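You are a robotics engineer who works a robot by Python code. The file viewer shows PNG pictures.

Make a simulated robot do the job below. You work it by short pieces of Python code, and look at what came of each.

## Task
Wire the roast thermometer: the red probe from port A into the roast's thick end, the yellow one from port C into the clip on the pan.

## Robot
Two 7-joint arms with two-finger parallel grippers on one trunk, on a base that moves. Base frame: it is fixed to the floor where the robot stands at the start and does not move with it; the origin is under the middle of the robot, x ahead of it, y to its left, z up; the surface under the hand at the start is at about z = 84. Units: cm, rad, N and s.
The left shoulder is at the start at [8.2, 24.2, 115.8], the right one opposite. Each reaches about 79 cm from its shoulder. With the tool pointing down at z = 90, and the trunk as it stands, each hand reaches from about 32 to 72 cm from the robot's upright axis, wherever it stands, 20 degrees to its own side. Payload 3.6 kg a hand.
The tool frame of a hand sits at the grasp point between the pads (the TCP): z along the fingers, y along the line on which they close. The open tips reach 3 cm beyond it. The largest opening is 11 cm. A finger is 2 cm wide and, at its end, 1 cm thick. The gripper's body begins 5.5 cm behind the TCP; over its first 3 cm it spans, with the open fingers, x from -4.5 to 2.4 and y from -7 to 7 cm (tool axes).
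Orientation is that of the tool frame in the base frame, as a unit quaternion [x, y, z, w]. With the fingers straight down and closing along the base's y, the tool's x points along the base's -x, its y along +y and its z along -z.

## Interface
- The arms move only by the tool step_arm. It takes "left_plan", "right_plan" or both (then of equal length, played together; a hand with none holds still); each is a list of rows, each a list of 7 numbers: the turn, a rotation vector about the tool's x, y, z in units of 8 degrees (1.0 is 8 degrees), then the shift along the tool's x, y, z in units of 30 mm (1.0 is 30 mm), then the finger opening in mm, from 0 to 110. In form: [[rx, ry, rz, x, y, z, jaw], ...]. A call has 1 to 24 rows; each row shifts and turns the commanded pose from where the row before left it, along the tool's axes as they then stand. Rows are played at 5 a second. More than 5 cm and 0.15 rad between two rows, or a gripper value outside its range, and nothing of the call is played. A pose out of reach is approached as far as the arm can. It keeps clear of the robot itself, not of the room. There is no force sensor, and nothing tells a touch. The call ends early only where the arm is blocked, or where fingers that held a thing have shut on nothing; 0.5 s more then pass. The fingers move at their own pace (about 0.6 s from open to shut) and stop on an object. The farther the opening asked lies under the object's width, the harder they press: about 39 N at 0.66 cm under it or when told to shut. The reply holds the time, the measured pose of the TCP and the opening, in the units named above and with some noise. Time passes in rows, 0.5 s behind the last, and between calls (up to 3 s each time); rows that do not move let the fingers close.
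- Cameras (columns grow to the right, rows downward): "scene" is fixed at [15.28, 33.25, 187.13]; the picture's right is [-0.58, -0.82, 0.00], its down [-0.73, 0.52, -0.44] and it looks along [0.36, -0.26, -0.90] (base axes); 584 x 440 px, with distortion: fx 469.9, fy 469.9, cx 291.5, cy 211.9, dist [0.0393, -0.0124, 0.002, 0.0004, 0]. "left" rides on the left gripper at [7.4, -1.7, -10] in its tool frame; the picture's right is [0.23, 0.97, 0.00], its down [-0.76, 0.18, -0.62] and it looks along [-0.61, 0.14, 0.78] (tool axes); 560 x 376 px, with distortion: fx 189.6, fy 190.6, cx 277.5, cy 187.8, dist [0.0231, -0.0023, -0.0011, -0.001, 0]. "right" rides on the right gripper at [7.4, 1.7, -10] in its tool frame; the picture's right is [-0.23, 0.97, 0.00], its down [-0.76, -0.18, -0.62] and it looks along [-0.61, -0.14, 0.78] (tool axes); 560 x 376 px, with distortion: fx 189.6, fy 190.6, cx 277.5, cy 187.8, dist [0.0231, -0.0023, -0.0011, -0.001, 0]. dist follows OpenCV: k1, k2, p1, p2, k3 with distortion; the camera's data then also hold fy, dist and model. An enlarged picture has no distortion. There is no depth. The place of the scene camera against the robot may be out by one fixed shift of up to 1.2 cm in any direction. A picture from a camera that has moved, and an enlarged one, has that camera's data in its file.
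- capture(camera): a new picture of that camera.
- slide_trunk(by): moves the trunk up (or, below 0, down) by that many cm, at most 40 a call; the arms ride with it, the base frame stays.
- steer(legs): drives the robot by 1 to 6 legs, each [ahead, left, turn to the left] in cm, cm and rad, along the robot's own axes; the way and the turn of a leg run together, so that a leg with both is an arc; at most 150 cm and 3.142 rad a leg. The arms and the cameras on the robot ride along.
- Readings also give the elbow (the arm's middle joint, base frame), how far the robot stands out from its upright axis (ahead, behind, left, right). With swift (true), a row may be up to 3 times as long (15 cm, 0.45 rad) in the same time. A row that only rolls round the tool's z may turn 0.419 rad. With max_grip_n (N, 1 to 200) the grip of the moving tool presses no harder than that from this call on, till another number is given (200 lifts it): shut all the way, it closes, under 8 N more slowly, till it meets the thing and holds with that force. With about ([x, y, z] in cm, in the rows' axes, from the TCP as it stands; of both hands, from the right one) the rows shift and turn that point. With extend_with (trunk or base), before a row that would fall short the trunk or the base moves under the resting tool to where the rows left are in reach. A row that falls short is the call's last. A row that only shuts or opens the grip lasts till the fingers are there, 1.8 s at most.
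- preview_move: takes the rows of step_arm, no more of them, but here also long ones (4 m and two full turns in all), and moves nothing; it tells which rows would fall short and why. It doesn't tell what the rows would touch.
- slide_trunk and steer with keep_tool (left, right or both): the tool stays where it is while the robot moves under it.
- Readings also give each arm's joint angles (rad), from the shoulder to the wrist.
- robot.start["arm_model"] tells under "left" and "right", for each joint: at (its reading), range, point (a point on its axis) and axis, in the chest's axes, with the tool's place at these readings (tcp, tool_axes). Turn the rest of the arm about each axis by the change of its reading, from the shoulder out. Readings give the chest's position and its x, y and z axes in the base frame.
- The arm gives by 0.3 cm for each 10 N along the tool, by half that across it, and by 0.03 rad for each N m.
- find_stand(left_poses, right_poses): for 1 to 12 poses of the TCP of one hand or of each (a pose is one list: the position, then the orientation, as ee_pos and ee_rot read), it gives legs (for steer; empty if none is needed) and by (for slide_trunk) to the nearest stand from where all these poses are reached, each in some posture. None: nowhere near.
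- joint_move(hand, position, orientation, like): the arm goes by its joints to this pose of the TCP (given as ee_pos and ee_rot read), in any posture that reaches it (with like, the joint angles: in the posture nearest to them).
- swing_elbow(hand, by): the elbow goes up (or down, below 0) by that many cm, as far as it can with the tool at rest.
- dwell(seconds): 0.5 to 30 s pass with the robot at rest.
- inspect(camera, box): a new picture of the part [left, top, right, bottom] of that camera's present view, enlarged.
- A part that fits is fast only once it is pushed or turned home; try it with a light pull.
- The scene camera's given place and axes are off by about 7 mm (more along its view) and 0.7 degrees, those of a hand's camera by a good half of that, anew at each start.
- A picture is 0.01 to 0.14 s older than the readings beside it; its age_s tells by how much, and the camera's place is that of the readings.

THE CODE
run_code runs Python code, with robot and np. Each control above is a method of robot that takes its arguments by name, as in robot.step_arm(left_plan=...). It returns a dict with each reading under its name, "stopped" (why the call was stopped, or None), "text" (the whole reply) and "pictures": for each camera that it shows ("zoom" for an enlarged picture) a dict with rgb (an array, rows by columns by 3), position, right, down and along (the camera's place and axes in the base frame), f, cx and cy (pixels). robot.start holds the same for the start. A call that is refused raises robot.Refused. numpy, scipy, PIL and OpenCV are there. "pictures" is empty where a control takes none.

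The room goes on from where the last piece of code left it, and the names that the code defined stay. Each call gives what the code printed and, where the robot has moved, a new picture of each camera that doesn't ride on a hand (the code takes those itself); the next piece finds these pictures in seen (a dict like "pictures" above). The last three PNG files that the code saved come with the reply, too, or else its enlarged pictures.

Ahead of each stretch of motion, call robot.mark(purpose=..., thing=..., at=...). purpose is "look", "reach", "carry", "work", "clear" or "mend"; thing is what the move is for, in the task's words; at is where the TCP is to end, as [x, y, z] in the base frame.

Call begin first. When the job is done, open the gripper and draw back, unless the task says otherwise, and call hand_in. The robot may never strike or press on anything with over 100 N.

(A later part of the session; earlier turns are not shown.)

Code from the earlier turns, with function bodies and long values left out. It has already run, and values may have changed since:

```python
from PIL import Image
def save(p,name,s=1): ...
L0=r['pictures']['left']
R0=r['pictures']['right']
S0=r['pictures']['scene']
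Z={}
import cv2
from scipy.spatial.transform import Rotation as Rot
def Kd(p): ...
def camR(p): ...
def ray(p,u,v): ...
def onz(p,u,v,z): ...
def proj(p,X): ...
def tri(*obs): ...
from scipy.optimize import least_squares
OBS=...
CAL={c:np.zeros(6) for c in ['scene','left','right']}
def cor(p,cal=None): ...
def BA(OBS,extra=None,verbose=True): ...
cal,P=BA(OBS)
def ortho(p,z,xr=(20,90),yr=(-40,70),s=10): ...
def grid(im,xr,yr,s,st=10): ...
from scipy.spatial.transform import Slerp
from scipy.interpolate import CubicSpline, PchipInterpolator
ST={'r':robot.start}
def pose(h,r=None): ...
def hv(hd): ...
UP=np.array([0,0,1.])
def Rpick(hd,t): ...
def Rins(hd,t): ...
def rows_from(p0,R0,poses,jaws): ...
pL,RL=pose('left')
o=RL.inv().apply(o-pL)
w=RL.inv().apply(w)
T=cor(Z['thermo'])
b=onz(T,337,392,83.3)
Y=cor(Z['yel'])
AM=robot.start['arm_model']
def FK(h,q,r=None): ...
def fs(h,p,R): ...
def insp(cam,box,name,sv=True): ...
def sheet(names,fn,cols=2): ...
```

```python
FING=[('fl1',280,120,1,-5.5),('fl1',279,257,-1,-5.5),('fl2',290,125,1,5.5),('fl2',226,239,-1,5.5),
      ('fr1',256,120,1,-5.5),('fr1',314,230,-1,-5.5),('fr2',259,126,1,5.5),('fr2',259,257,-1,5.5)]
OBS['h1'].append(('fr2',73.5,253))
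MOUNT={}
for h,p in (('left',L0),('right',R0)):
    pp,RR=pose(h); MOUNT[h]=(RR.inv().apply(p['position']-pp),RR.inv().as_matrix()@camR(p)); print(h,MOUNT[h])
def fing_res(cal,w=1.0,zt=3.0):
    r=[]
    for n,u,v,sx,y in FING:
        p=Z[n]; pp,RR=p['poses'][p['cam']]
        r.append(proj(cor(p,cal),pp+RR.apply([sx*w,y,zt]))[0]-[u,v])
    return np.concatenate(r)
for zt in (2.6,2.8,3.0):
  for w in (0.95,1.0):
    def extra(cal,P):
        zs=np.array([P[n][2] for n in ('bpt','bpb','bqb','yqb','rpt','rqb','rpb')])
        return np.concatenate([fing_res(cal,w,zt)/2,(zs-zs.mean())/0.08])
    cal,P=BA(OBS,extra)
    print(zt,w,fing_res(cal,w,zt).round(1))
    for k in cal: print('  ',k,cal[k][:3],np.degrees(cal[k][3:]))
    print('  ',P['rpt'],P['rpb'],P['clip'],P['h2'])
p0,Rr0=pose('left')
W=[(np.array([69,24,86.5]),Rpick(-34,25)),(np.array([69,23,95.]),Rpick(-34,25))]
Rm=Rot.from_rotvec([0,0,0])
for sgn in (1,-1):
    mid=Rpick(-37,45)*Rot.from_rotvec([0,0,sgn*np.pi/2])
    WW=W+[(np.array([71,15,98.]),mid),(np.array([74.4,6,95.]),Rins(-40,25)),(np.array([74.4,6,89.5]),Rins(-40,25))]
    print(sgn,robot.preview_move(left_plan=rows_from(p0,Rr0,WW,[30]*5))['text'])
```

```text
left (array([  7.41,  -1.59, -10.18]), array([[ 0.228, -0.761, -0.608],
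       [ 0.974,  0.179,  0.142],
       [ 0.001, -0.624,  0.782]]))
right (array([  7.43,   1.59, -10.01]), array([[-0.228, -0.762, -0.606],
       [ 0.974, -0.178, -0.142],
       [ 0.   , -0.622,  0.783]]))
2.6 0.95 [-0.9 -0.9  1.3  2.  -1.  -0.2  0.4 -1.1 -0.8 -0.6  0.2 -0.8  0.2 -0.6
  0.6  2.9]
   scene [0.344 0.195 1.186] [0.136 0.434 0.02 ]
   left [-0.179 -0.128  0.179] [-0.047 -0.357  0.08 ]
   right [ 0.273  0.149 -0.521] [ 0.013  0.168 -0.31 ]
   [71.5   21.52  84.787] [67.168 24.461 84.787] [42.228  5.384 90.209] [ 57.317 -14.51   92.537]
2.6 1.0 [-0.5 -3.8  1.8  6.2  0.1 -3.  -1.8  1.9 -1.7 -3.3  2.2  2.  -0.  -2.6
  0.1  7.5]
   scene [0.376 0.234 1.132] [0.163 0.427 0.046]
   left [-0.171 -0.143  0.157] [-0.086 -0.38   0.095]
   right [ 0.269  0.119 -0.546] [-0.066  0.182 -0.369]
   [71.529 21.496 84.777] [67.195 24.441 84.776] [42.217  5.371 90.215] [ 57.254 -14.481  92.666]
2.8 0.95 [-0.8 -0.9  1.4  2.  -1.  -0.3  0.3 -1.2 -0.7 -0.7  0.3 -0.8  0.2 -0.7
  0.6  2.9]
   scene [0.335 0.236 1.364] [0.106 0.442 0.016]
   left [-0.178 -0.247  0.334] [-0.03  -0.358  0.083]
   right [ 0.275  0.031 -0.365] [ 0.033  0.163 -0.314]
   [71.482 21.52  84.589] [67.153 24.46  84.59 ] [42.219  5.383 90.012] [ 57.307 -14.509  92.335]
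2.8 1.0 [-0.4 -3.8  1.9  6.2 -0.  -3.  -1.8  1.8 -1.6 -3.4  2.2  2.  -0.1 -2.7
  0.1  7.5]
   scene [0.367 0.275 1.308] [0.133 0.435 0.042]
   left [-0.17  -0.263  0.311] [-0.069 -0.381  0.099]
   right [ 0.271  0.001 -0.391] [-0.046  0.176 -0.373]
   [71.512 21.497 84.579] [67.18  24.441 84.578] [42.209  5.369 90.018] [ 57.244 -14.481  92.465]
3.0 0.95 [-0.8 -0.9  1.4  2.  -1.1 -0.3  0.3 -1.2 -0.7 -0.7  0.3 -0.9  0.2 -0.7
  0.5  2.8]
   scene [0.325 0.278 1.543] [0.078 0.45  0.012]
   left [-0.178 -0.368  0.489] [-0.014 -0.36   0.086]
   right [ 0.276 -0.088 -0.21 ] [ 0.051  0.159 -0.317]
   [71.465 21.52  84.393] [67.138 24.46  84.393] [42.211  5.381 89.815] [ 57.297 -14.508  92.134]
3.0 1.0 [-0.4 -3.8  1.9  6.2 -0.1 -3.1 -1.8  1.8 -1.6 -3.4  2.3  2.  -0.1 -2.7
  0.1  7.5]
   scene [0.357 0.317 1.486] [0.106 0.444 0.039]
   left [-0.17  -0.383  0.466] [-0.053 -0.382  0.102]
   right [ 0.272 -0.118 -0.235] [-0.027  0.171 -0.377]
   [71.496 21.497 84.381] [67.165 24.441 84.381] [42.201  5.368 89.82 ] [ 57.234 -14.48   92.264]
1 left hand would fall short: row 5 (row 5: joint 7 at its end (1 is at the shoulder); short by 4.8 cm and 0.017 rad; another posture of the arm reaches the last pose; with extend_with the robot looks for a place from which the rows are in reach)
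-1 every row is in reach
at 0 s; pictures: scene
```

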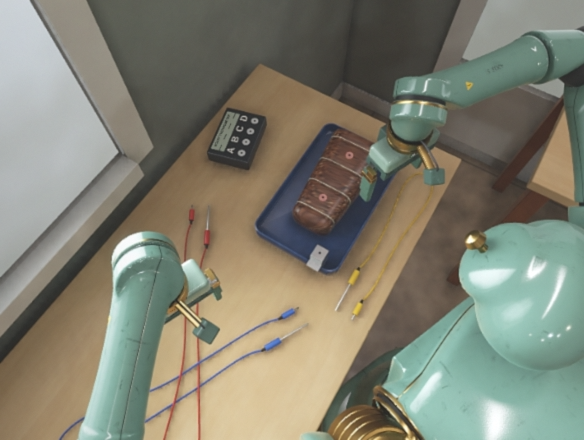

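```python
def extra(cal,P):
    zs=np.array([P[n][2] for n in ('bpt','bpb','bqb','yqb','rpt','rqb','rpb')])
    return np.concatenate([fing_res(cal,0.93,3.0)/2,(zs-zs.mean())/0.08])
cal,P=BA(OBS,extra); CAL.update(cal)
CMD={h:pose(h) for h in ('left','right')}; JAW={'left':110.,'right':110.}
LOG=[]
def path(h,wps,n=None,vmax=3.6,wmax=0.14,start=None):
    ps=[(start or CMD[h])[0]]+[np.array(w[0],float) for w in wps]; Rs=[(start or CMD[h])[1]]+[w[1] for w in wps]
    seg=[max(np.linalg.norm(ps[i+1]-ps[i])/vmax,(Rs[i].inv()*Rs[i+1]).magnitude()/wmax,1e-3) for i in range(len(ps)-1)]
    s=np.concatenate([[0],np.cumsum(seg)])
    f=PchipInterpolator(s,np.array(ps)); g=Slerp(s,Rot.concatenate(Rs))
    N=n or max(2,int(np.ceil(s[-1]+1.2)))
    while True:
        w=np.ones(N)
        if N>=5: w[0]=w[-1]=0.5; w[1]=w[-2]=0.9
        elif N>=3: w[0]=w[-1]=0.7
        u=np.clip(np.cumsum(w)/w.sum()*s[-1],0,s[-1])
        out=[(f(x),g(x)) for x in u]
        pp=np.array([ps[0]]+[o[0] for o in out])
        if np.linalg.norm(np.diff(pp,axis=0),axis=1).max()<4.9: return out
        N+=1
def play(h,poses,jaw=None,**kw):
    N=len(poses)
    jaws=np.full(N,JAW[h]) if jaw is None else (np.linspace(JAW[h],jaw,N+1)[1:] if np.isscalar(jaw) else jaw)
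    rows=rows_from(*CMD[h],poses,jaws)
    for i in range(0,N,24):
        r=robot.step_arm(**{h+'_plan':rows[i:i+24]},**kw); ST['r']=r
        k=min(i+24,N)-1; CMD[h]=poses[k]; JAW[h]=float(jaws[k])
        if r['stopped']: print('STOPPED',r['text']); CMD[h]=pose(h); break
    p,R=pose(h); LOG.append((h,CMD[h],r))
    print(N,'rows; t',r['clock'],'pos',p,'err',p-CMD[h][0],'rot err deg',np.degrees((R*CMD[h][1].inv()).as_rotvec()),'open',r[h+'_opening'],'q',r[h+'_joint angles'],'chest',r['chest position'])
    return r
def zoomat(cam,X,name,w=None,sv=False):
    c=robot.capture(camera=cam)['pictures'][cam]; c['cam']=cam
    u,v=proj(cor(c),X)[0]; H,W=c['rgb'].shape[:2]; w=w or W/6; hh=w*H/W
    u=np.clip(u,w/2,W-w/2); v=np.clip(v,hh/2,H-hh/2)
    return insp(cam,[u-w/2,v-hh/2,u+w/2,v+hh/2],name,sv)
def cap(cam,name,s=2):
    c=robot.capture(camera=cam)['pictures'][cam]; c['cam']=cam; c['poses']={h:pose(h) for h in ('left','right')}; Z[name]=c
    if s: save(c,name+'.png',s)
    return c
def grasp_pose(tip,hd,back,t=25,above=0.5):
    R=Rpick(hd,t); corner=np.array(tip)-back*hv(hd)-above*UP
    return corner-R.apply([1,0,3]),R
g,Rg=grasp_pose(P['rpt'],-34.3,3.65); print(g)
pre=g-Rg.apply([0,0,3.5])
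robot.mark(purpose='reach',thing='red plug',at=g.tolist())
r=play('left',path('left',[(pre+np.array([-5,2.5,6]),Rpick(-30,22)),(pre,Rg)]),jaw=36)
print(r['text'],r['pictures'].keys())
cap('left','L1')
zoomat('left',(P['rpt']+P['rpb'])/2,'a1'); zoomat('left',[78,2,87],'a2'); zoomat('left',P['rqt'],'a3'); zoomat('scene',pre,'a4')
sheet(['a1','a2','a3','a4'],'sh.png')
```

```text
[68.151 23.787 87.011]
12 rows; t 3.5 pos [67.13 24.69 90.34] err [0.201 0.069 0.157] rot err deg [ 0.038 -0.03   0.226] open 3.62 q [1.381, 0.63, -1.18, 1.187, 1.679, -1.395, 0.288] chest [6.19, -0.01, 116.11]
clock: 3.5
left_ee_pos: [67.13, 24.69, 90.34]
left_ee_rot: [0.286, 0.933, -0.063, 0.207]
left_opening: 3.62
left_joint angles: [1.381, 0.63, -1.18, 1.187, 1.679, -1.395, 0.288]
left_elbow: [33.64, 40.56, 107.46]
right_ee_pos: [40.31, -8.06, 113.48]
right_ee_rot: [0.0, 1.0, 0.0, -0.001]
right_opening: 11.02
right_joint angles: [2.302, 0.482, -1.665, 1.904, -1.667, 1.913, -2.36]
right_elbow: [32.59, -36.04, 130.82]
left joints allow a turn about the tool's z of: [3.142, -2.618]
trunk travel left (down, up): [-27.4, 48.9]
robot x, y, heading: [0.16, -0.22, -0.001]
stands out: [70.4, 27.7, 47.8, 42.0]
chest position: [6.19, -0.01, 116.11]
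chest axes: [[0.9851, 0.0, -0.1723], [0.0, 1.0, -0.0001], [0.1723, 0.0001, 0.9851]] dict_keys([])
at 4 s; pictures: scene, L1.png, sh.png
```

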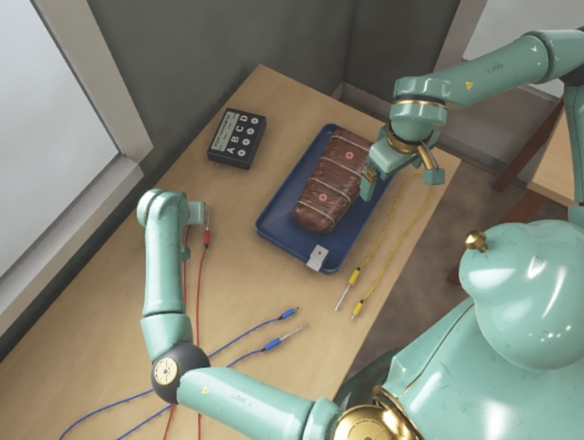

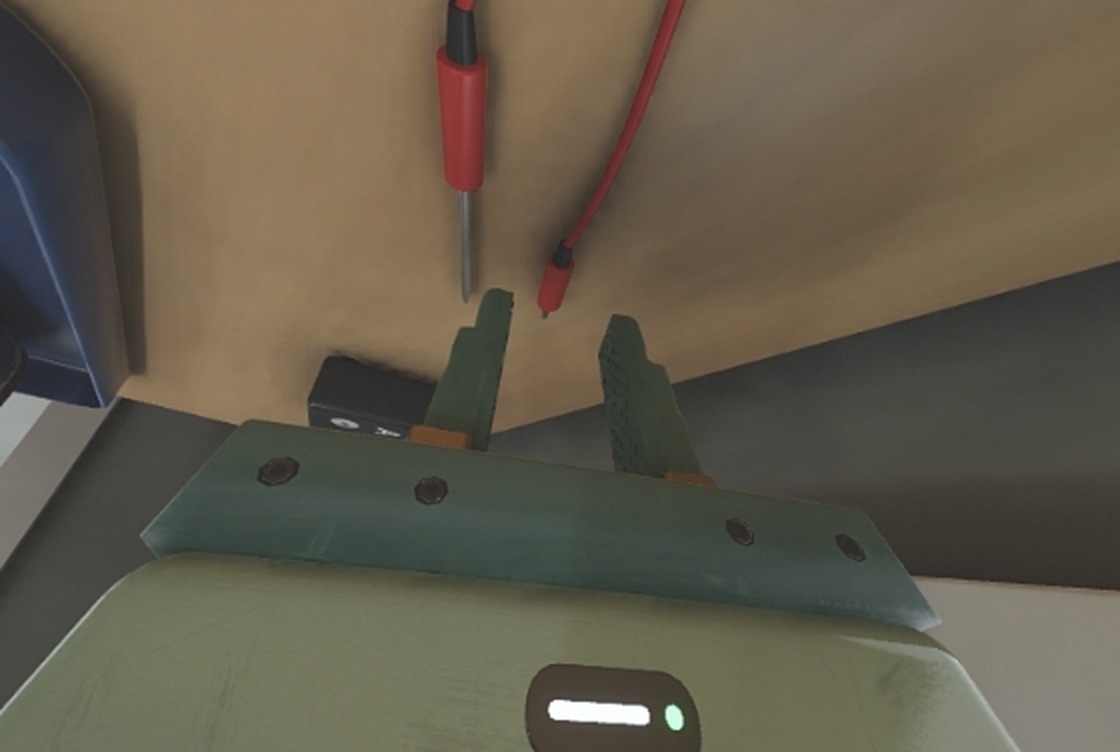

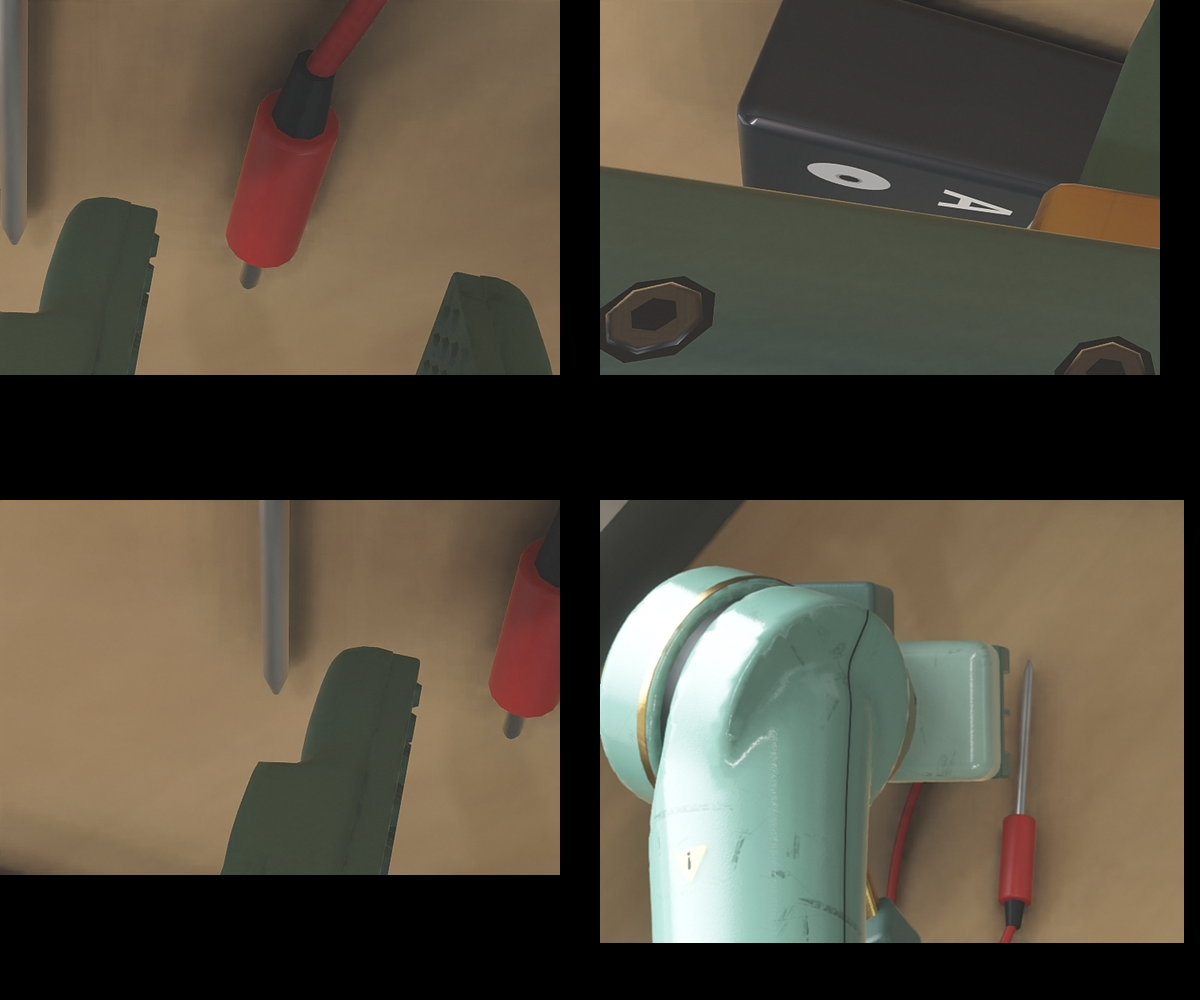

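```python
OBS['rpt'].append(('a1',247,287)); OBS['rpb'].append(('a1',317,62)); OBS['rqt'].append(('a3',276,194))
OBS['A']=[('thermo',299.5,301),('a2',249,178)]
def extra(cal,P):
    zs=np.array([P[n][2] for n in ('bpt','bpb','bqb','yqb','rpt','rqb','rpb')])
    return np.concatenate([fing_res(cal,0.93,3.0)/2,(zs-zs.mean())/0.1])
cal,P=BA(OBS,extra); CAL.update(cal)
for k in cal: print('  ',k,cal[k][:3],np.degrees(cal[k][3:]))
for n in P: print(n,P[n])
pp,RR=pose('left'); p=Z['L1']; print(RR.inv().apply(p['position']-pp),RR.inv().as_matrix()@camR(p))
f=FK('left',ST['r']['left_joint angles']); print(f[0],f[1].inv().apply(p['position']-f[0]),f[1].inv().as_matrix()@camR(p))
f=FK('left',robot.start['left_joint angles'],robot.start); p=L0; print(f[0],f[1].inv().apply(p['position']-f[0]),f[1].inv().as_matrix()@camR(p))
zoomat('right',(P['rpb']+P['rqb'])/2,'b1'); zoomat('left',P['rqb']+2*hv(-34),'b2',w=160)
sheet(['b1','b2'],'sh.png')
```

```text
scene [0.353 0.303 1.56 ] [0.101 0.441 0.032]
   left [-0.163 -0.37   0.494] [-0.033 -0.412  0.075]
   right [ 0.278 -0.086 -0.202] [ 0.05   0.154 -0.307]
clip [42.214  5.372 89.839]
h1 [52.349 -3.084 90.892]
h2 [ 57.286 -14.51   92.164]
bpt [36.211 15.157 84.374]
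bpb [36.679 20.301 84.437]
bqb [33.319 26.979 84.42 ]
yqb [35.716 -1.369 84.459]
rqt [69.276 18.193 84.479]
rpt [71.468 21.496 84.429]
rqb [59.726 24.673 84.433]
rpb [67.141 24.431 84.399]
x1 [38.959 38.848 83.623]
x2 [34.887 41.226 83.587]
x3 [38.883 43.015 84.083]
x4 [35.067 46.543 84.147]
A [75.056  4.766 87.982]
[  7.468  -1.658 -10.116] [[ 0.228 -0.762 -0.606]
 [ 0.974  0.177  0.144]
 [-0.002 -0.623  0.782]]
[66.939 24.68  90.439] [ 7.365 -1.52  -9.971] [[ 0.227 -0.763 -0.606]
 [ 0.974  0.177  0.142]
 [-0.001 -0.622  0.783]]
[ 40.154  35.428 113.197] [  7.249  -1.569 -10.078] [[ 0.228 -0.761 -0.608]
 [ 0.974  0.178  0.143]
 [-0.001 -0.624  0.781]]
at 4 s; pictures: sh.png
```

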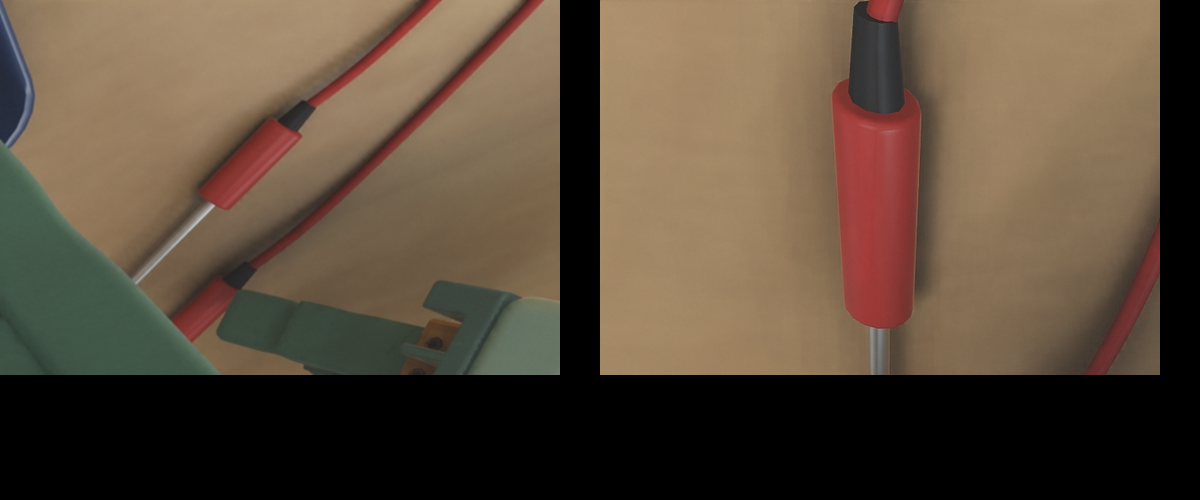

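```python
def tcp_from(p):
    h=p['cam']; R=Rot.from_matrix(camR(p)@MOUNT[h][1].T); return np.array(p['position'])-R.apply(MOUNT[h][0]),R
def sync(h):
    c=robot.capture(camera=h)['pictures'][h]; c['cam']=h; e=tcp_from(c)
    print('sync',h,e[0],'diff',e[0]-CMD[h][0],np.degrees((e[1]*CMD[h][1].inv()).as_rotvec())); CMD[h]=e; return e
OBS['rqb']+= [('b1',311,103),('b2',276,10)]; OBS['rpb'].append(('b1',252,265))
cal,P=BA(OBS,extra); CAL.update(cal)
sync('left')
d=P['rpt']-P['rpb']; hd=np.degrees(np.arctan2(d[1],d[0])); print(P['rpt'],P['rpb'],hd,np.linalg.norm(d))
tip=P['rpb']+5.3*hv(hd)
g,Rg=grasp_pose(tip,hd,3.7); print(g)
robot.mark(purpose='reach',thing='red plug',at=g.tolist())
ps=path('left',[(g,Rg)],n=4)
r=play('left',ps+[ps[-1]],jaw=[32,28,26,24,0])
e=tcp_from(cap('left','L2')); print(e[0]-g)
zoomat('left',(P['rpt']+P['rpb'])/2,'c1'); zoomat('right',P['rpb'],'c2')
sheet(['c1','c2'],'sh.png')
```

```text
sync left [67.075 24.676 90.243] diff [0.146 0.056 0.06 ] [ 0.216 -0.034  0.28 ]
[71.53  21.455 84.386] [67.209 24.396 84.329] -34.23675523844457 5.227037675009338
[68.233 23.699 86.97 ]
5 rows; t 5.1 pos [68.04 23.59 87.14] err [-0.193 -0.109  0.17 ] rot err deg [-0.032  0.082 -0.459] open 1.03 q [1.344, 0.552, -1.178, 1.066, 1.637, -1.328, 0.204] chest [6.14, -0.02, 116.11]
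[-0.176 -0.139 -0.004]
at 5 s; pictures: scene, L2.png, sh.png
```

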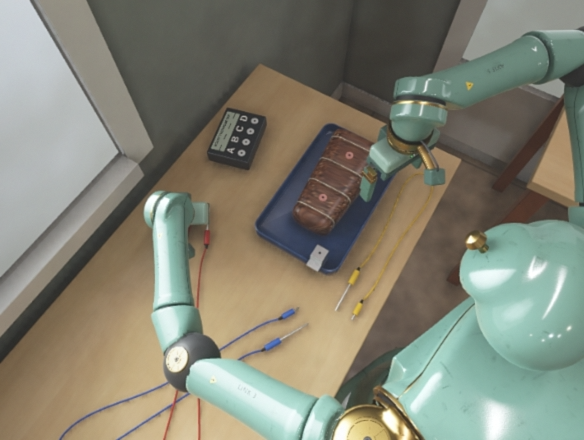

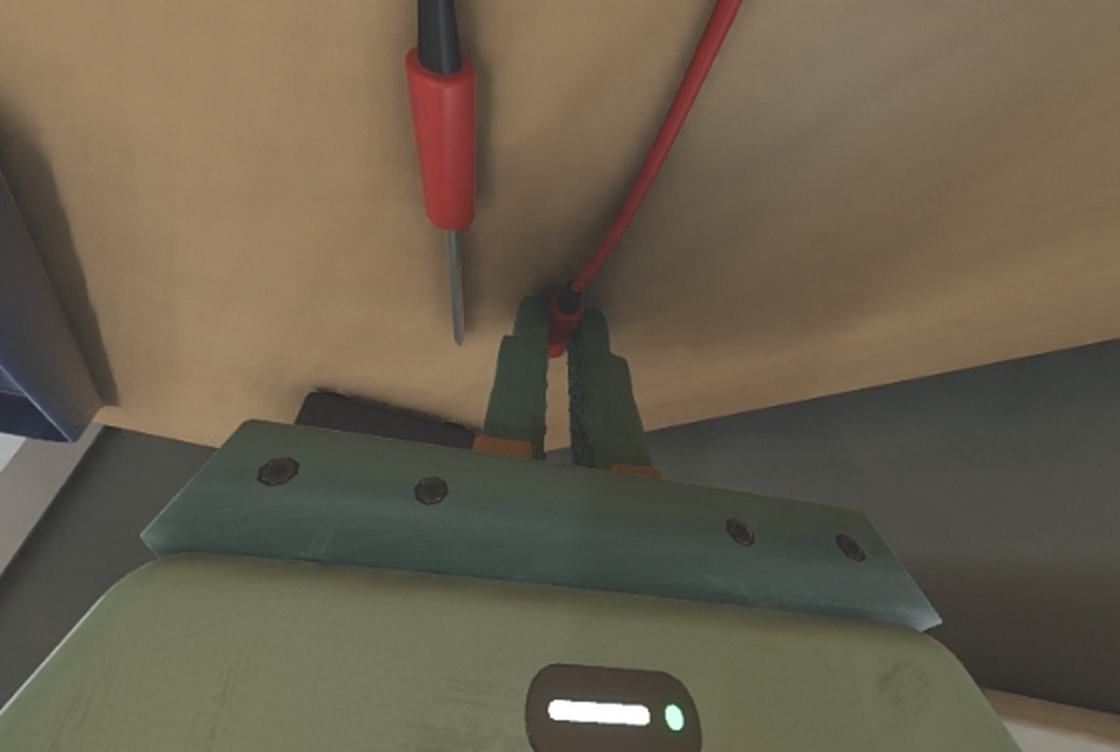

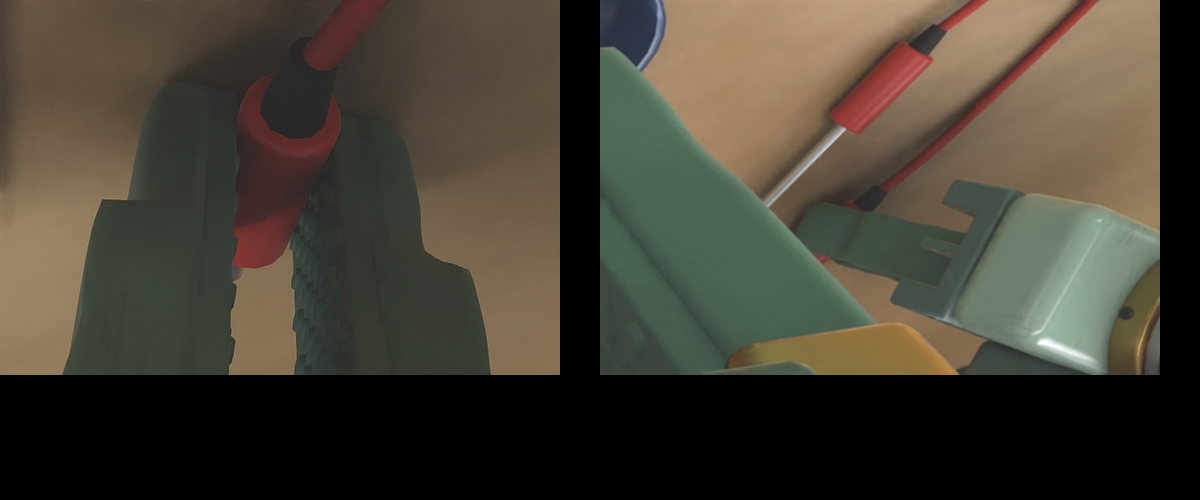

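```python
def toolray(name,u,v):
    p=Z[name]; e=tcp_from(p); o,w=ray(cor(p),u,v); return e[1].inv().apply(o-e[0]),e[1].inv().apply(w)
e=tcp_from(Z['c1']); tipT=e[1].inv().apply(tip-e[0]); bootT=e[1].inv().apply(P['rpb']-e[0]); print(tipT,bootT)
for X,uv in ((tipT,(234,279)),(bootT,(316,55))):
    o,w=toolray('c1',*uv); print(o+w*np.dot(X-o,w))
o,w=toolray('c1',234,279); tipT=o+w*np.dot(tipT-o,w)
RA=Rins(-38,25)
hov=P['A']+UP*2.2-RA.apply(tipT)
mid=Rpick(-36,45)*Rot.from_rotvec([0,0,-np.pi/2])
g=CMD['left'][0]
wps=[(g+np.array([0,-0.5,6]),Rg*Rot.from_rotvec([0,0,-0.12])),(np.array([70.5,15,100]),mid),(hov+np.array([-0.3,0.5,4]),RA*Rot.from_rotvec([0,0,0.15])),(hov,RA)]
ps=path('left',wps,wmax=0.145)
rows=np.array(rows_from(*CMD['left'],ps,[0]*len(ps))); print(len(ps),np.linalg.norm(rows[:,:3],axis=1).max()*np.radians(8),np.linalg.norm(rows[:,3:6],axis=1).max()*3)
print(robot.preview_move(left_plan=rows_from(*CMD['left'],wps+[(hov-UP*3.8,RA)],[0]*5))['text'])
```

```text
[-2.641  0.238  4.125] [2.17  0.208 1.902]
[-2.645  0.113  4.139]
[2.145 0.044 1.916]
24 0.1448153245596848 3.341607671028411
every row is in reach
at 5 s; pictures: scene
```

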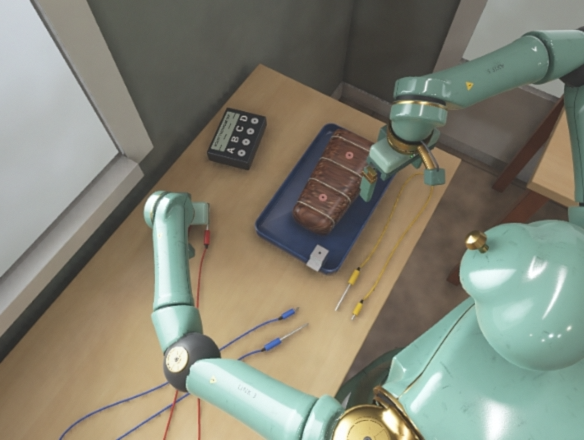

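```python
robot.mark(purpose='carry',thing='red plug',at=hov.tolist())
r=play('left',ps)
e=tcp_from(cap('left','L3')); print(e[0]-hov,np.degrees((e[1]*RA.inv()).as_rotvec()))
zoomat('left',P['A']+UP*2,'d1'); zoomat('right',P['A']+UP*2,'d2'); zoomat('scene',P['A']+UP*2,'d3'); zoomat('scene',P['rqb']+4*hv(-34),'d4')
sheet(['d1','d2','d3','d4'],'sh.png')
print(proj(cor(Z['d1']),[P['A'],e[0]+e[1].apply(tipT)]))
```

```text
24 rows; t 10.4 pos [72.86  6.17 94.55] err [-0.211 -0.261  0.218] rot err deg [-0.225 -0.116 -0.185] open 1.02 q [0.965, 0.075, -0.384, 1.176, 1.0, -0.963, 2.974] chest [6.17, -0.02, 116.14]
[-0.265 -0.05   0.111] [-0.181 -0.226 -0.131]
[[259.01  242.676]
 [295.382 189.167]]
at 10 s; pictures: scene, L3.png, sh.png
```

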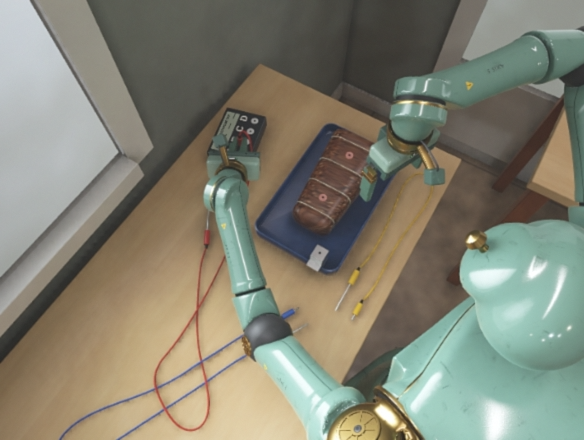

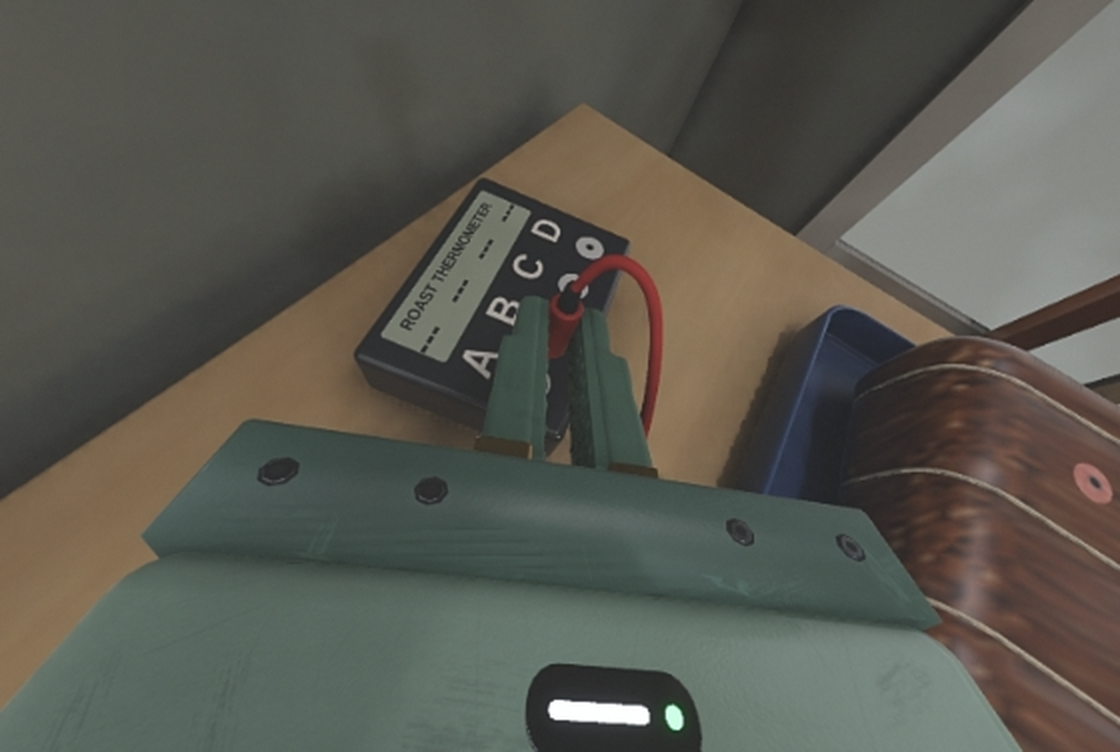

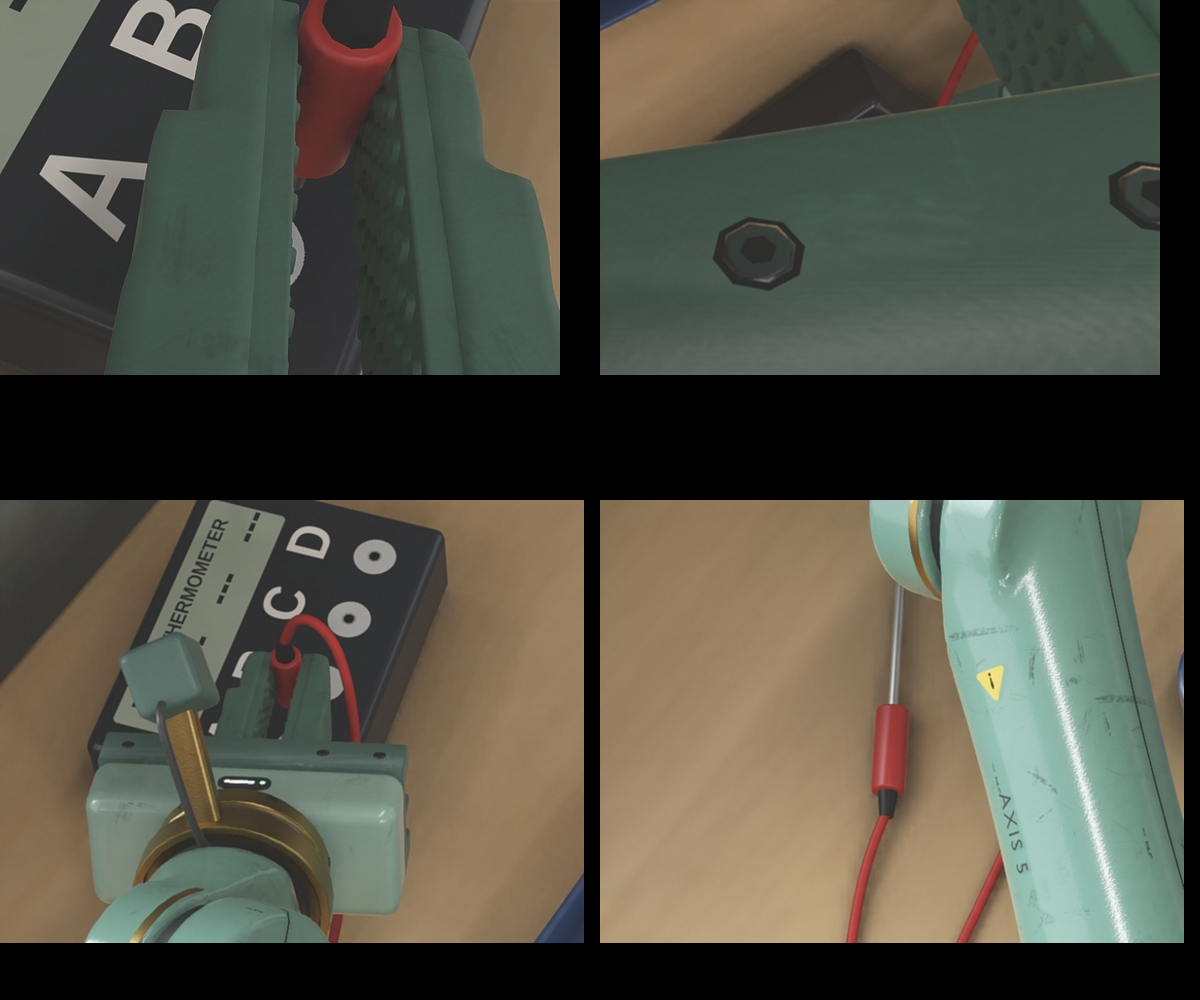

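```python
T=cor(Z['thermo']); zA=P['A'][2]
D0=onz(T,368,134,zA)
zoomat('left',D0+np.array([-0.5,2,0]),'e1'); zoomat('left',onz(T,190,250,zA),'e2'); zoomat('left',onz(T,255,120,zA),'e3'); zoomat('left',P['h2'],'e4')
sheet(['e1','e2','e3','e4'],'sh.png')
insp('left',[160,80,380,228],'e5',0)
xr=(70,90);yr=(-8,14)
a=ortho(Z['thermo'],zA,xr,yr,30); b=ortho(Z['e5'],zA,xr,yr,30)
Image.fromarray(np.hstack([b,(a//2+b//2)])).save('o1.png')
c=cap('scene','S3',0)
Image.fromarray(grid(ortho(c,84.0),(20,90),(-40,70),10)).save('o2.png')
```

```text
at 10 s; pictures: sh.png, o1.png, o2.png
```

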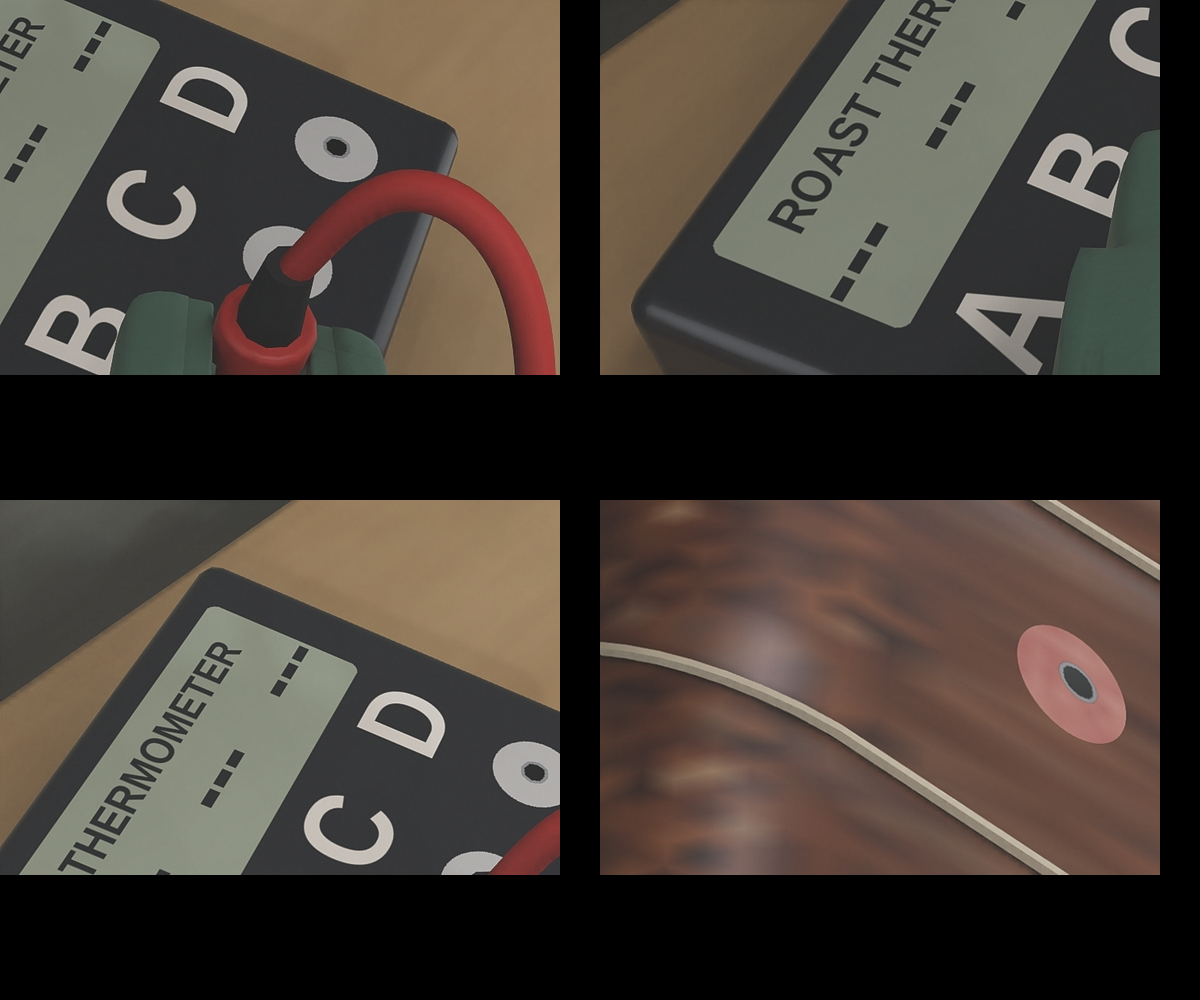

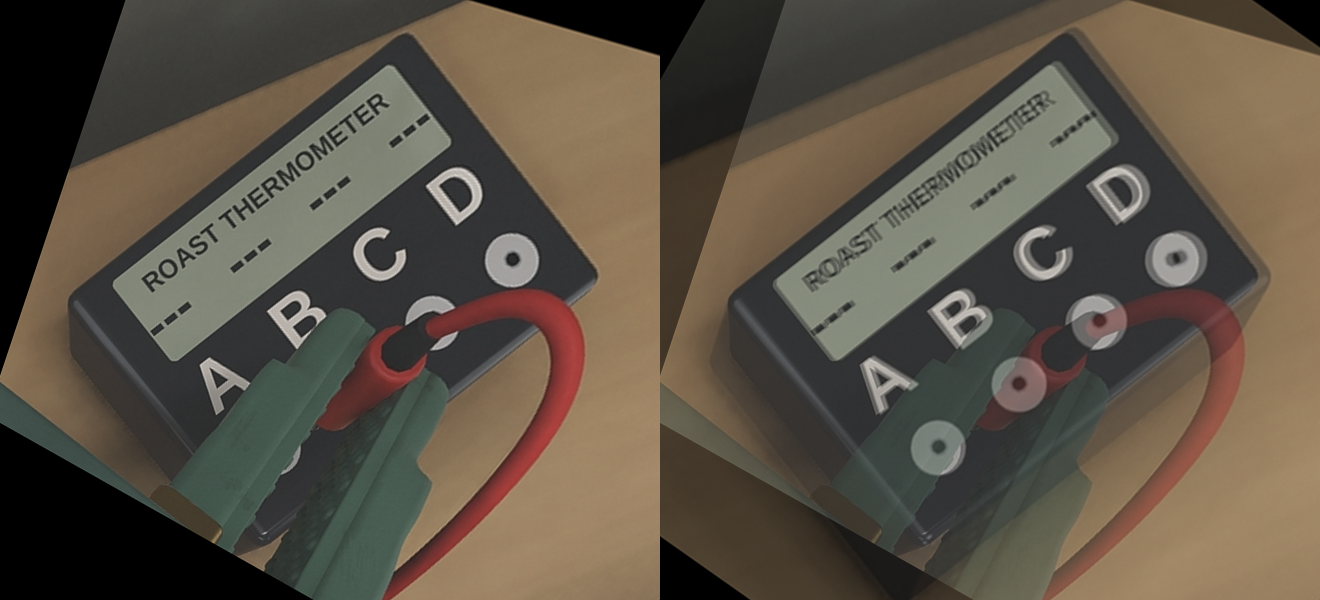

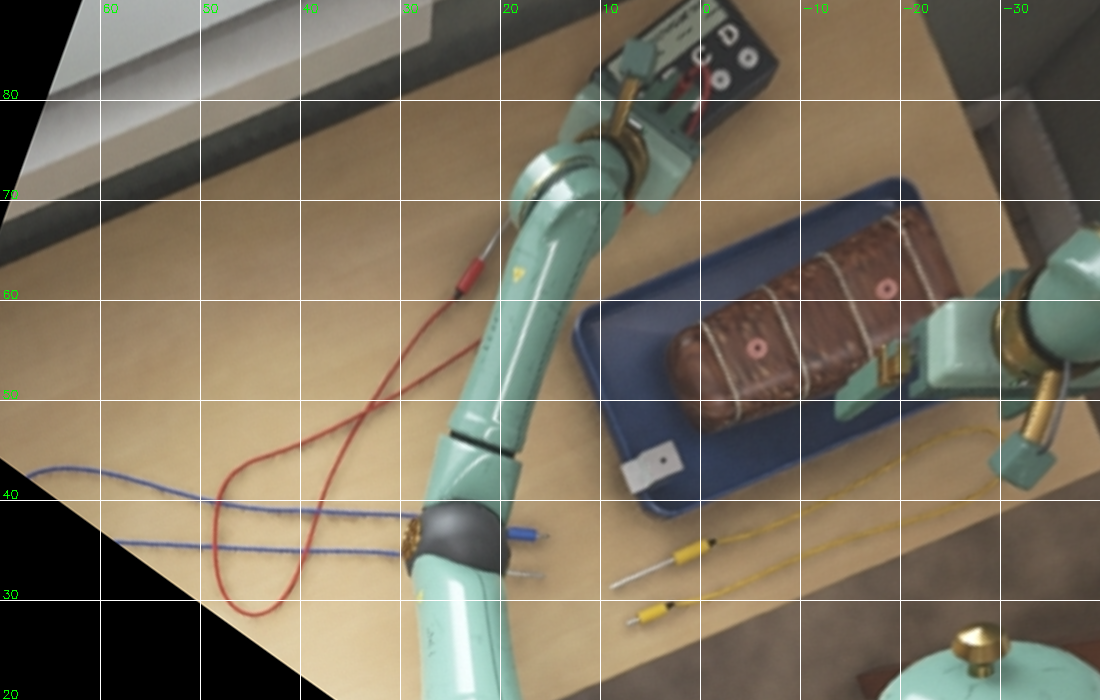

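```python
def gray(im): return cv2.cvtColor(im,cv2.COLOR_RGB2GRAY).astype(np.float32)
def match_on_plane(pa,pb,X,half=1.0,srch=0.6,s=40):
    # where plane point X of picture pa appears in picture pb (pixel)
    a=gray(ortho(pa,X[2],(X[0]-half,X[0]+half),(X[1]-half,X[1]+half),s))
    H=half+srch
    b=gray(ortho(pb,X[2],(X[0]-H,X[0]+H),(X[1]-H,X[1]+H),s))
    m=cv2.matchTemplate(cv2.GaussianBlur(b,(0,0),1.0),a,cv2.TM_CCOEFF_NORMED)
    i,j=np.unravel_index(m.argmax(),m.shape)
    if not(0<i<m.shape[0]-1 and 0<j<m.shape[1]-1): return None,0,None
    di=0.5*(m[i-1,j]-m[i+1,j])/(m[i-1,j]-2*m[i,j]+m[i+1,j]); dj=0.5*(m[i,j-1]-m[i,j+1])/(m[i,j-1]-2*m[i,j]+m[i,j+1])
    Xb=np.array([X[0]+srch-(i+di)/s,X[1]+srch-(j+dj)/s,X[2]])
    return proj(cor(pb),Xb)[0],m.max(),Xb
def blob(p,X,rad=0.45,s=60):
    im=gray(ortho(p,X[2],(X[0]-1,X[0]+1),(X[1]-1,X[1]+1),s)); n=im.shape[0]
    ii,jj=np.mgrid[:im.shape[0],:im.shape[1]]; c=np.array([s,s],float)
    for _ in range(6):
        m=np.hypot(ii-c[0],jj-c[1])<rad*s; th=(im[m].min()+np.percentile(im[m],80))/2
        w=np.clip(th-im,0,None)*m; c=np.array([(w*ii).sum(),(w*jj).sum()])/w.sum()
    return np.array([X[0]+1-c[0]/s,X[1]+1-c[1]/s,X[2]]),np.sqrt((w>0).sum()/np.pi)/s
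PORT={}
for n,uv in zip('ABCD',[(299.5,301),(323,244),(345.5,188),(368,134)]):
    PORT[n],rr=blob(Z['thermo'],onz(T,*uv,zA)); print(n,PORT[n],rr)
feat=[((368,134),'e1'),((312,122),'e1'),((290,176),'e1'),((261,109),'e3'),((238,162),'e3'),((214,217),'e2'),((189,274),'e2'),((170,250),'e2'),((185,218),'e2'),((228,115),'e3'),((207,165),'e3'),((230,285),'e2')]
def face_pnp(feat):
    cs=[]
    for uv,n in feat:
        X=onz(T,*uv,zA); px,sc,Xb=match_on_plane(Z['thermo'],Z[n],X,half=0.8)
        if sc>0.75: cs.append((X,n,px))
        else: print('skip',uv,n,sc)
    p0=cor(Z[feat[0][1]]); c0=p0['position']
    def res(x):
        R=Rot.from_rotvec(x[3:])
        return np.concatenate([proj(cor(Z[n]),R.apply(X-PORT['B'])+PORT['B']+x[:3])[0]-px for X,n,px in cs]+[x[3:]/0.01])
    s=least_squares(res,np.zeros(6)); x=s.x; print('pnp',x[:3],np.degrees(x[3:]),'res',np.abs(s.fun).max())
    return lambda X: Rot.from_rotvec(x[3:]).apply(X-PORT['B'])+PORT['B']+x[:3]
F=face_pnp(feat)
A_h=F(PORT['A']); print('A in hand cam frame',A_h)
e=tcp_from(Z['d1']); print('tip',e[0]+e[1].apply(tipT))
# plug top by two views
o,w=ray(cor(Z['d3']),286,158.5); o2=F(o); w2=F(o+w)-o2
oh,wh=ray(cor(Z['e1']),265,324)
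tt=np.linalg.lstsq(np.array([w2,-wh]).T,oh-o2,rcond=None)[0]; top=oh+wh*tt[1]; print('top',top,o2+w2*tt[0],'in tool',e[1].inv().apply(top-e[0]),'expected',bootT+(tipT-bootT)/np.linalg.norm(tipT-bootT)*1.0)
def circle(C,n,r,k=40):
    n=n/np.linalg.norm(n); a=np.cross(n,[0.3,0.5,0.81]); a/=np.linalg.norm(a); b=np.cross(n,a); t=np.linspace(0,2*np.pi,k)
    return C+r*(np.outer(np.cos(t),a)+np.outer(np.sin(t),b))
def overlay(name,curves,s=2,gain=1.5):
    p=Z[name]; im=cv2.resize(np.clip(np.asarray(p['rgb'])*gain,0,255).astype(np.uint8),None,fx=s,fy=s,interpolation=cv2.INTER_CUBIC)
    for c in curves:
        for u,v in proj(cor(p),c): cv2.circle(im,(int(round((u+0.5)*s-0.5)),int(round((v+0.5)*s-0.5))),1,(0,255,0),-1)
    return im
zoomat('left',e[0]+e[1].apply(tipT)+UP*1.2,'e6')
tw=e[0]+e[1].apply(tipT); ax=e[1].apply(bootT-tipT); ax/=np.linalg.norm(ax); print('axis',ax)
Image.fromarray(overlay('e6',[circle(A_h,UP,0.9),circle(tw+1.35*ax,ax,0.6),circle(tw+4.25*ax,ax,0.6),circle(tw+5.25*ax,ax,0.25),tw[None]])).save('ov.png')
im=np.asarray(Z['d3']['rgb']).astype(np.uint8)[110:250,230:370]; Image.fromarray(cv2.resize(im,None,fx=6,fy=6,interpolation=cv2.INTER_CUBIC)).save('z.png')
```

```text
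A [75.123  4.726 87.986] 0.23090453857770948
B [77.229  2.047 87.986] 0.23224091333265712
C [79.335 -0.634 87.986] 0.23166912523489241
D [81.442 -3.315 87.986] 0.2318598779434016
pnp [ 0.013  0.114 -0.137] [0.207 0.025 0.163] res 0.36889999836287757
A in hand cam frame [75.129  4.833 87.859]
tip [74.824  4.653 90.31 ]
top [74.94   4.677 94.354] [74.895  4.699 94.318] in tool [1.061 0.022 2.518] expected [1.263 0.19  2.324]
axis [-0.014 -0.012  1.   ]
at 10 s; pictures: ov.png, z.png
```

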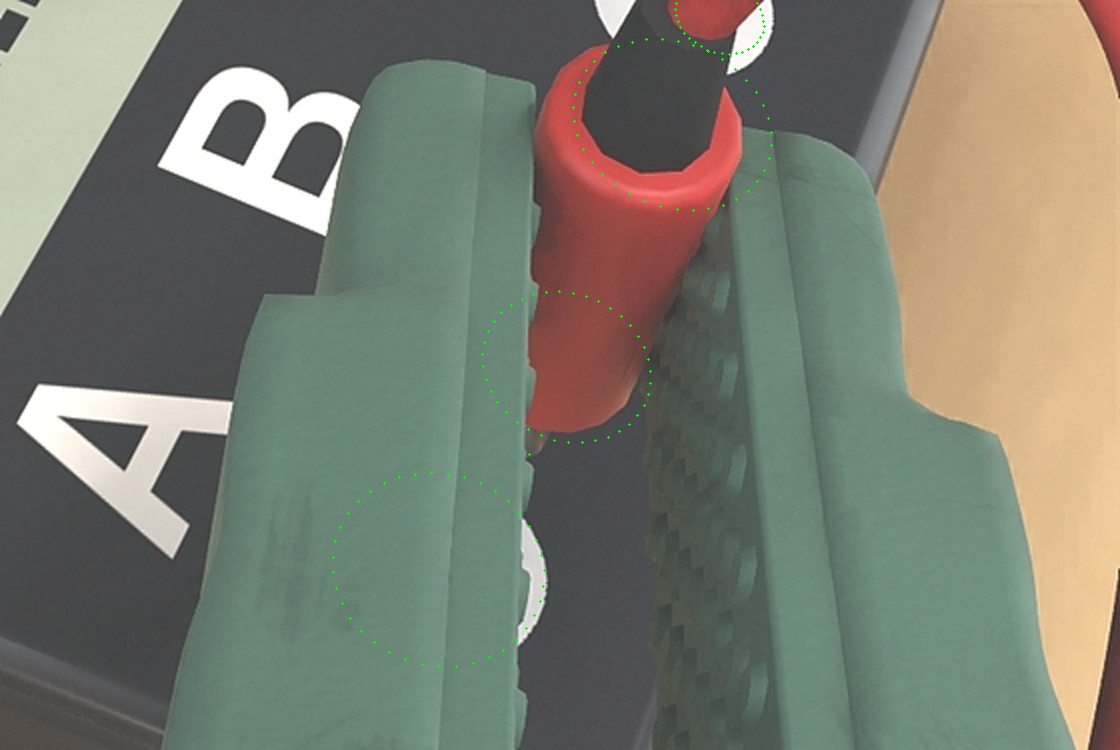

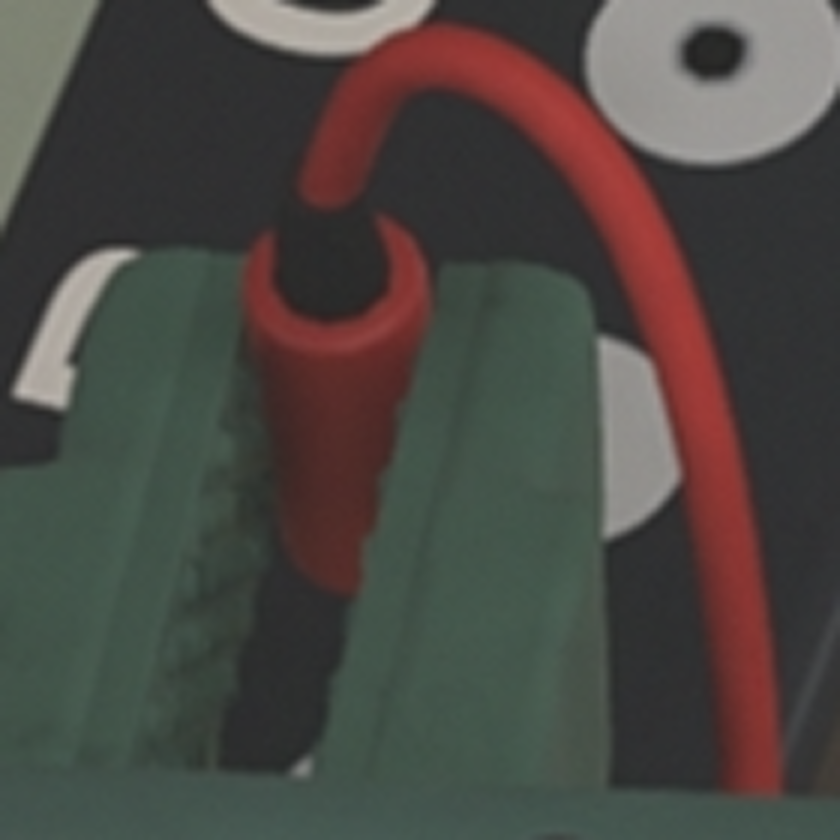

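```python
def two_view(F,sname,suv,hname,huv):
    o,w=ray(cor(Z[sname]),*suv); o2=F(o); w2=F(o+w)-o2
    oh,wh=ray(cor(Z[hname]),*huv)
    tt=np.linalg.lstsq(np.array([w2,-wh]).T,oh-o2,rcond=None)[0]; return oh+wh*tt[1],np.linalg.norm(oh+wh*tt[1]-o2-w2*tt[0])
top,er=two_view(F,'d3',(285.7,156.6),'e6',(319.3,61.3)); topT=e[1].inv().apply(top-e[0]); print(top,er,topT)
o,w=toolray('e6',262.5,226)
for L in (4.15,4.25,4.35):
    b=np.dot(o-topT,w); s_=-b+np.sqrt(b*b-np.dot(o-topT,o-topT)+L*L); X=o+w*s_; d=X-topT; print(L,X,np.degrees(np.arctan2(d[2],-d[0])),e[0]+e[1].apply(X))
L=4.25;b=np.dot(o-topT,w); tipT2=o+w*(-b+np.sqrt(b*b-np.dot(o-topT,o-topT)+L*L))
tw=e[0]+e[1].apply(tipT2); ax=(top-tw)/L
cv=[circle(A_h,UP,0.9),circle(tw+1.4*ax,ax,0.6),circle(tw+4.25*ax,ax,0.62),circle(tw+5.25*ax,ax,0.25),tw[None]]
Image.fromarray(overlay('e6',cv)).save('ov.png')
dd=F(tw)-tw
Image.fromarray(overlay('d3',[c-dd for c in cv],s=6)[660:1500,1380:2220]).save('z.png')
```

```text
[74.947  4.675 94.366] 0.000394160359466968 [1.075 0.02  2.519]
4.15 [-2.705  0.101  4.231] 24.36145193048648 [74.877  4.627 90.217]
4.25 [-2.772  0.113  4.323] 25.120112717915546 [74.913  4.583 90.117]
4.35 [-2.839  0.125  4.415] 25.838705707821315 [74.949  4.539 90.018]
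at 10 s; pictures: ov.png, z.png
```

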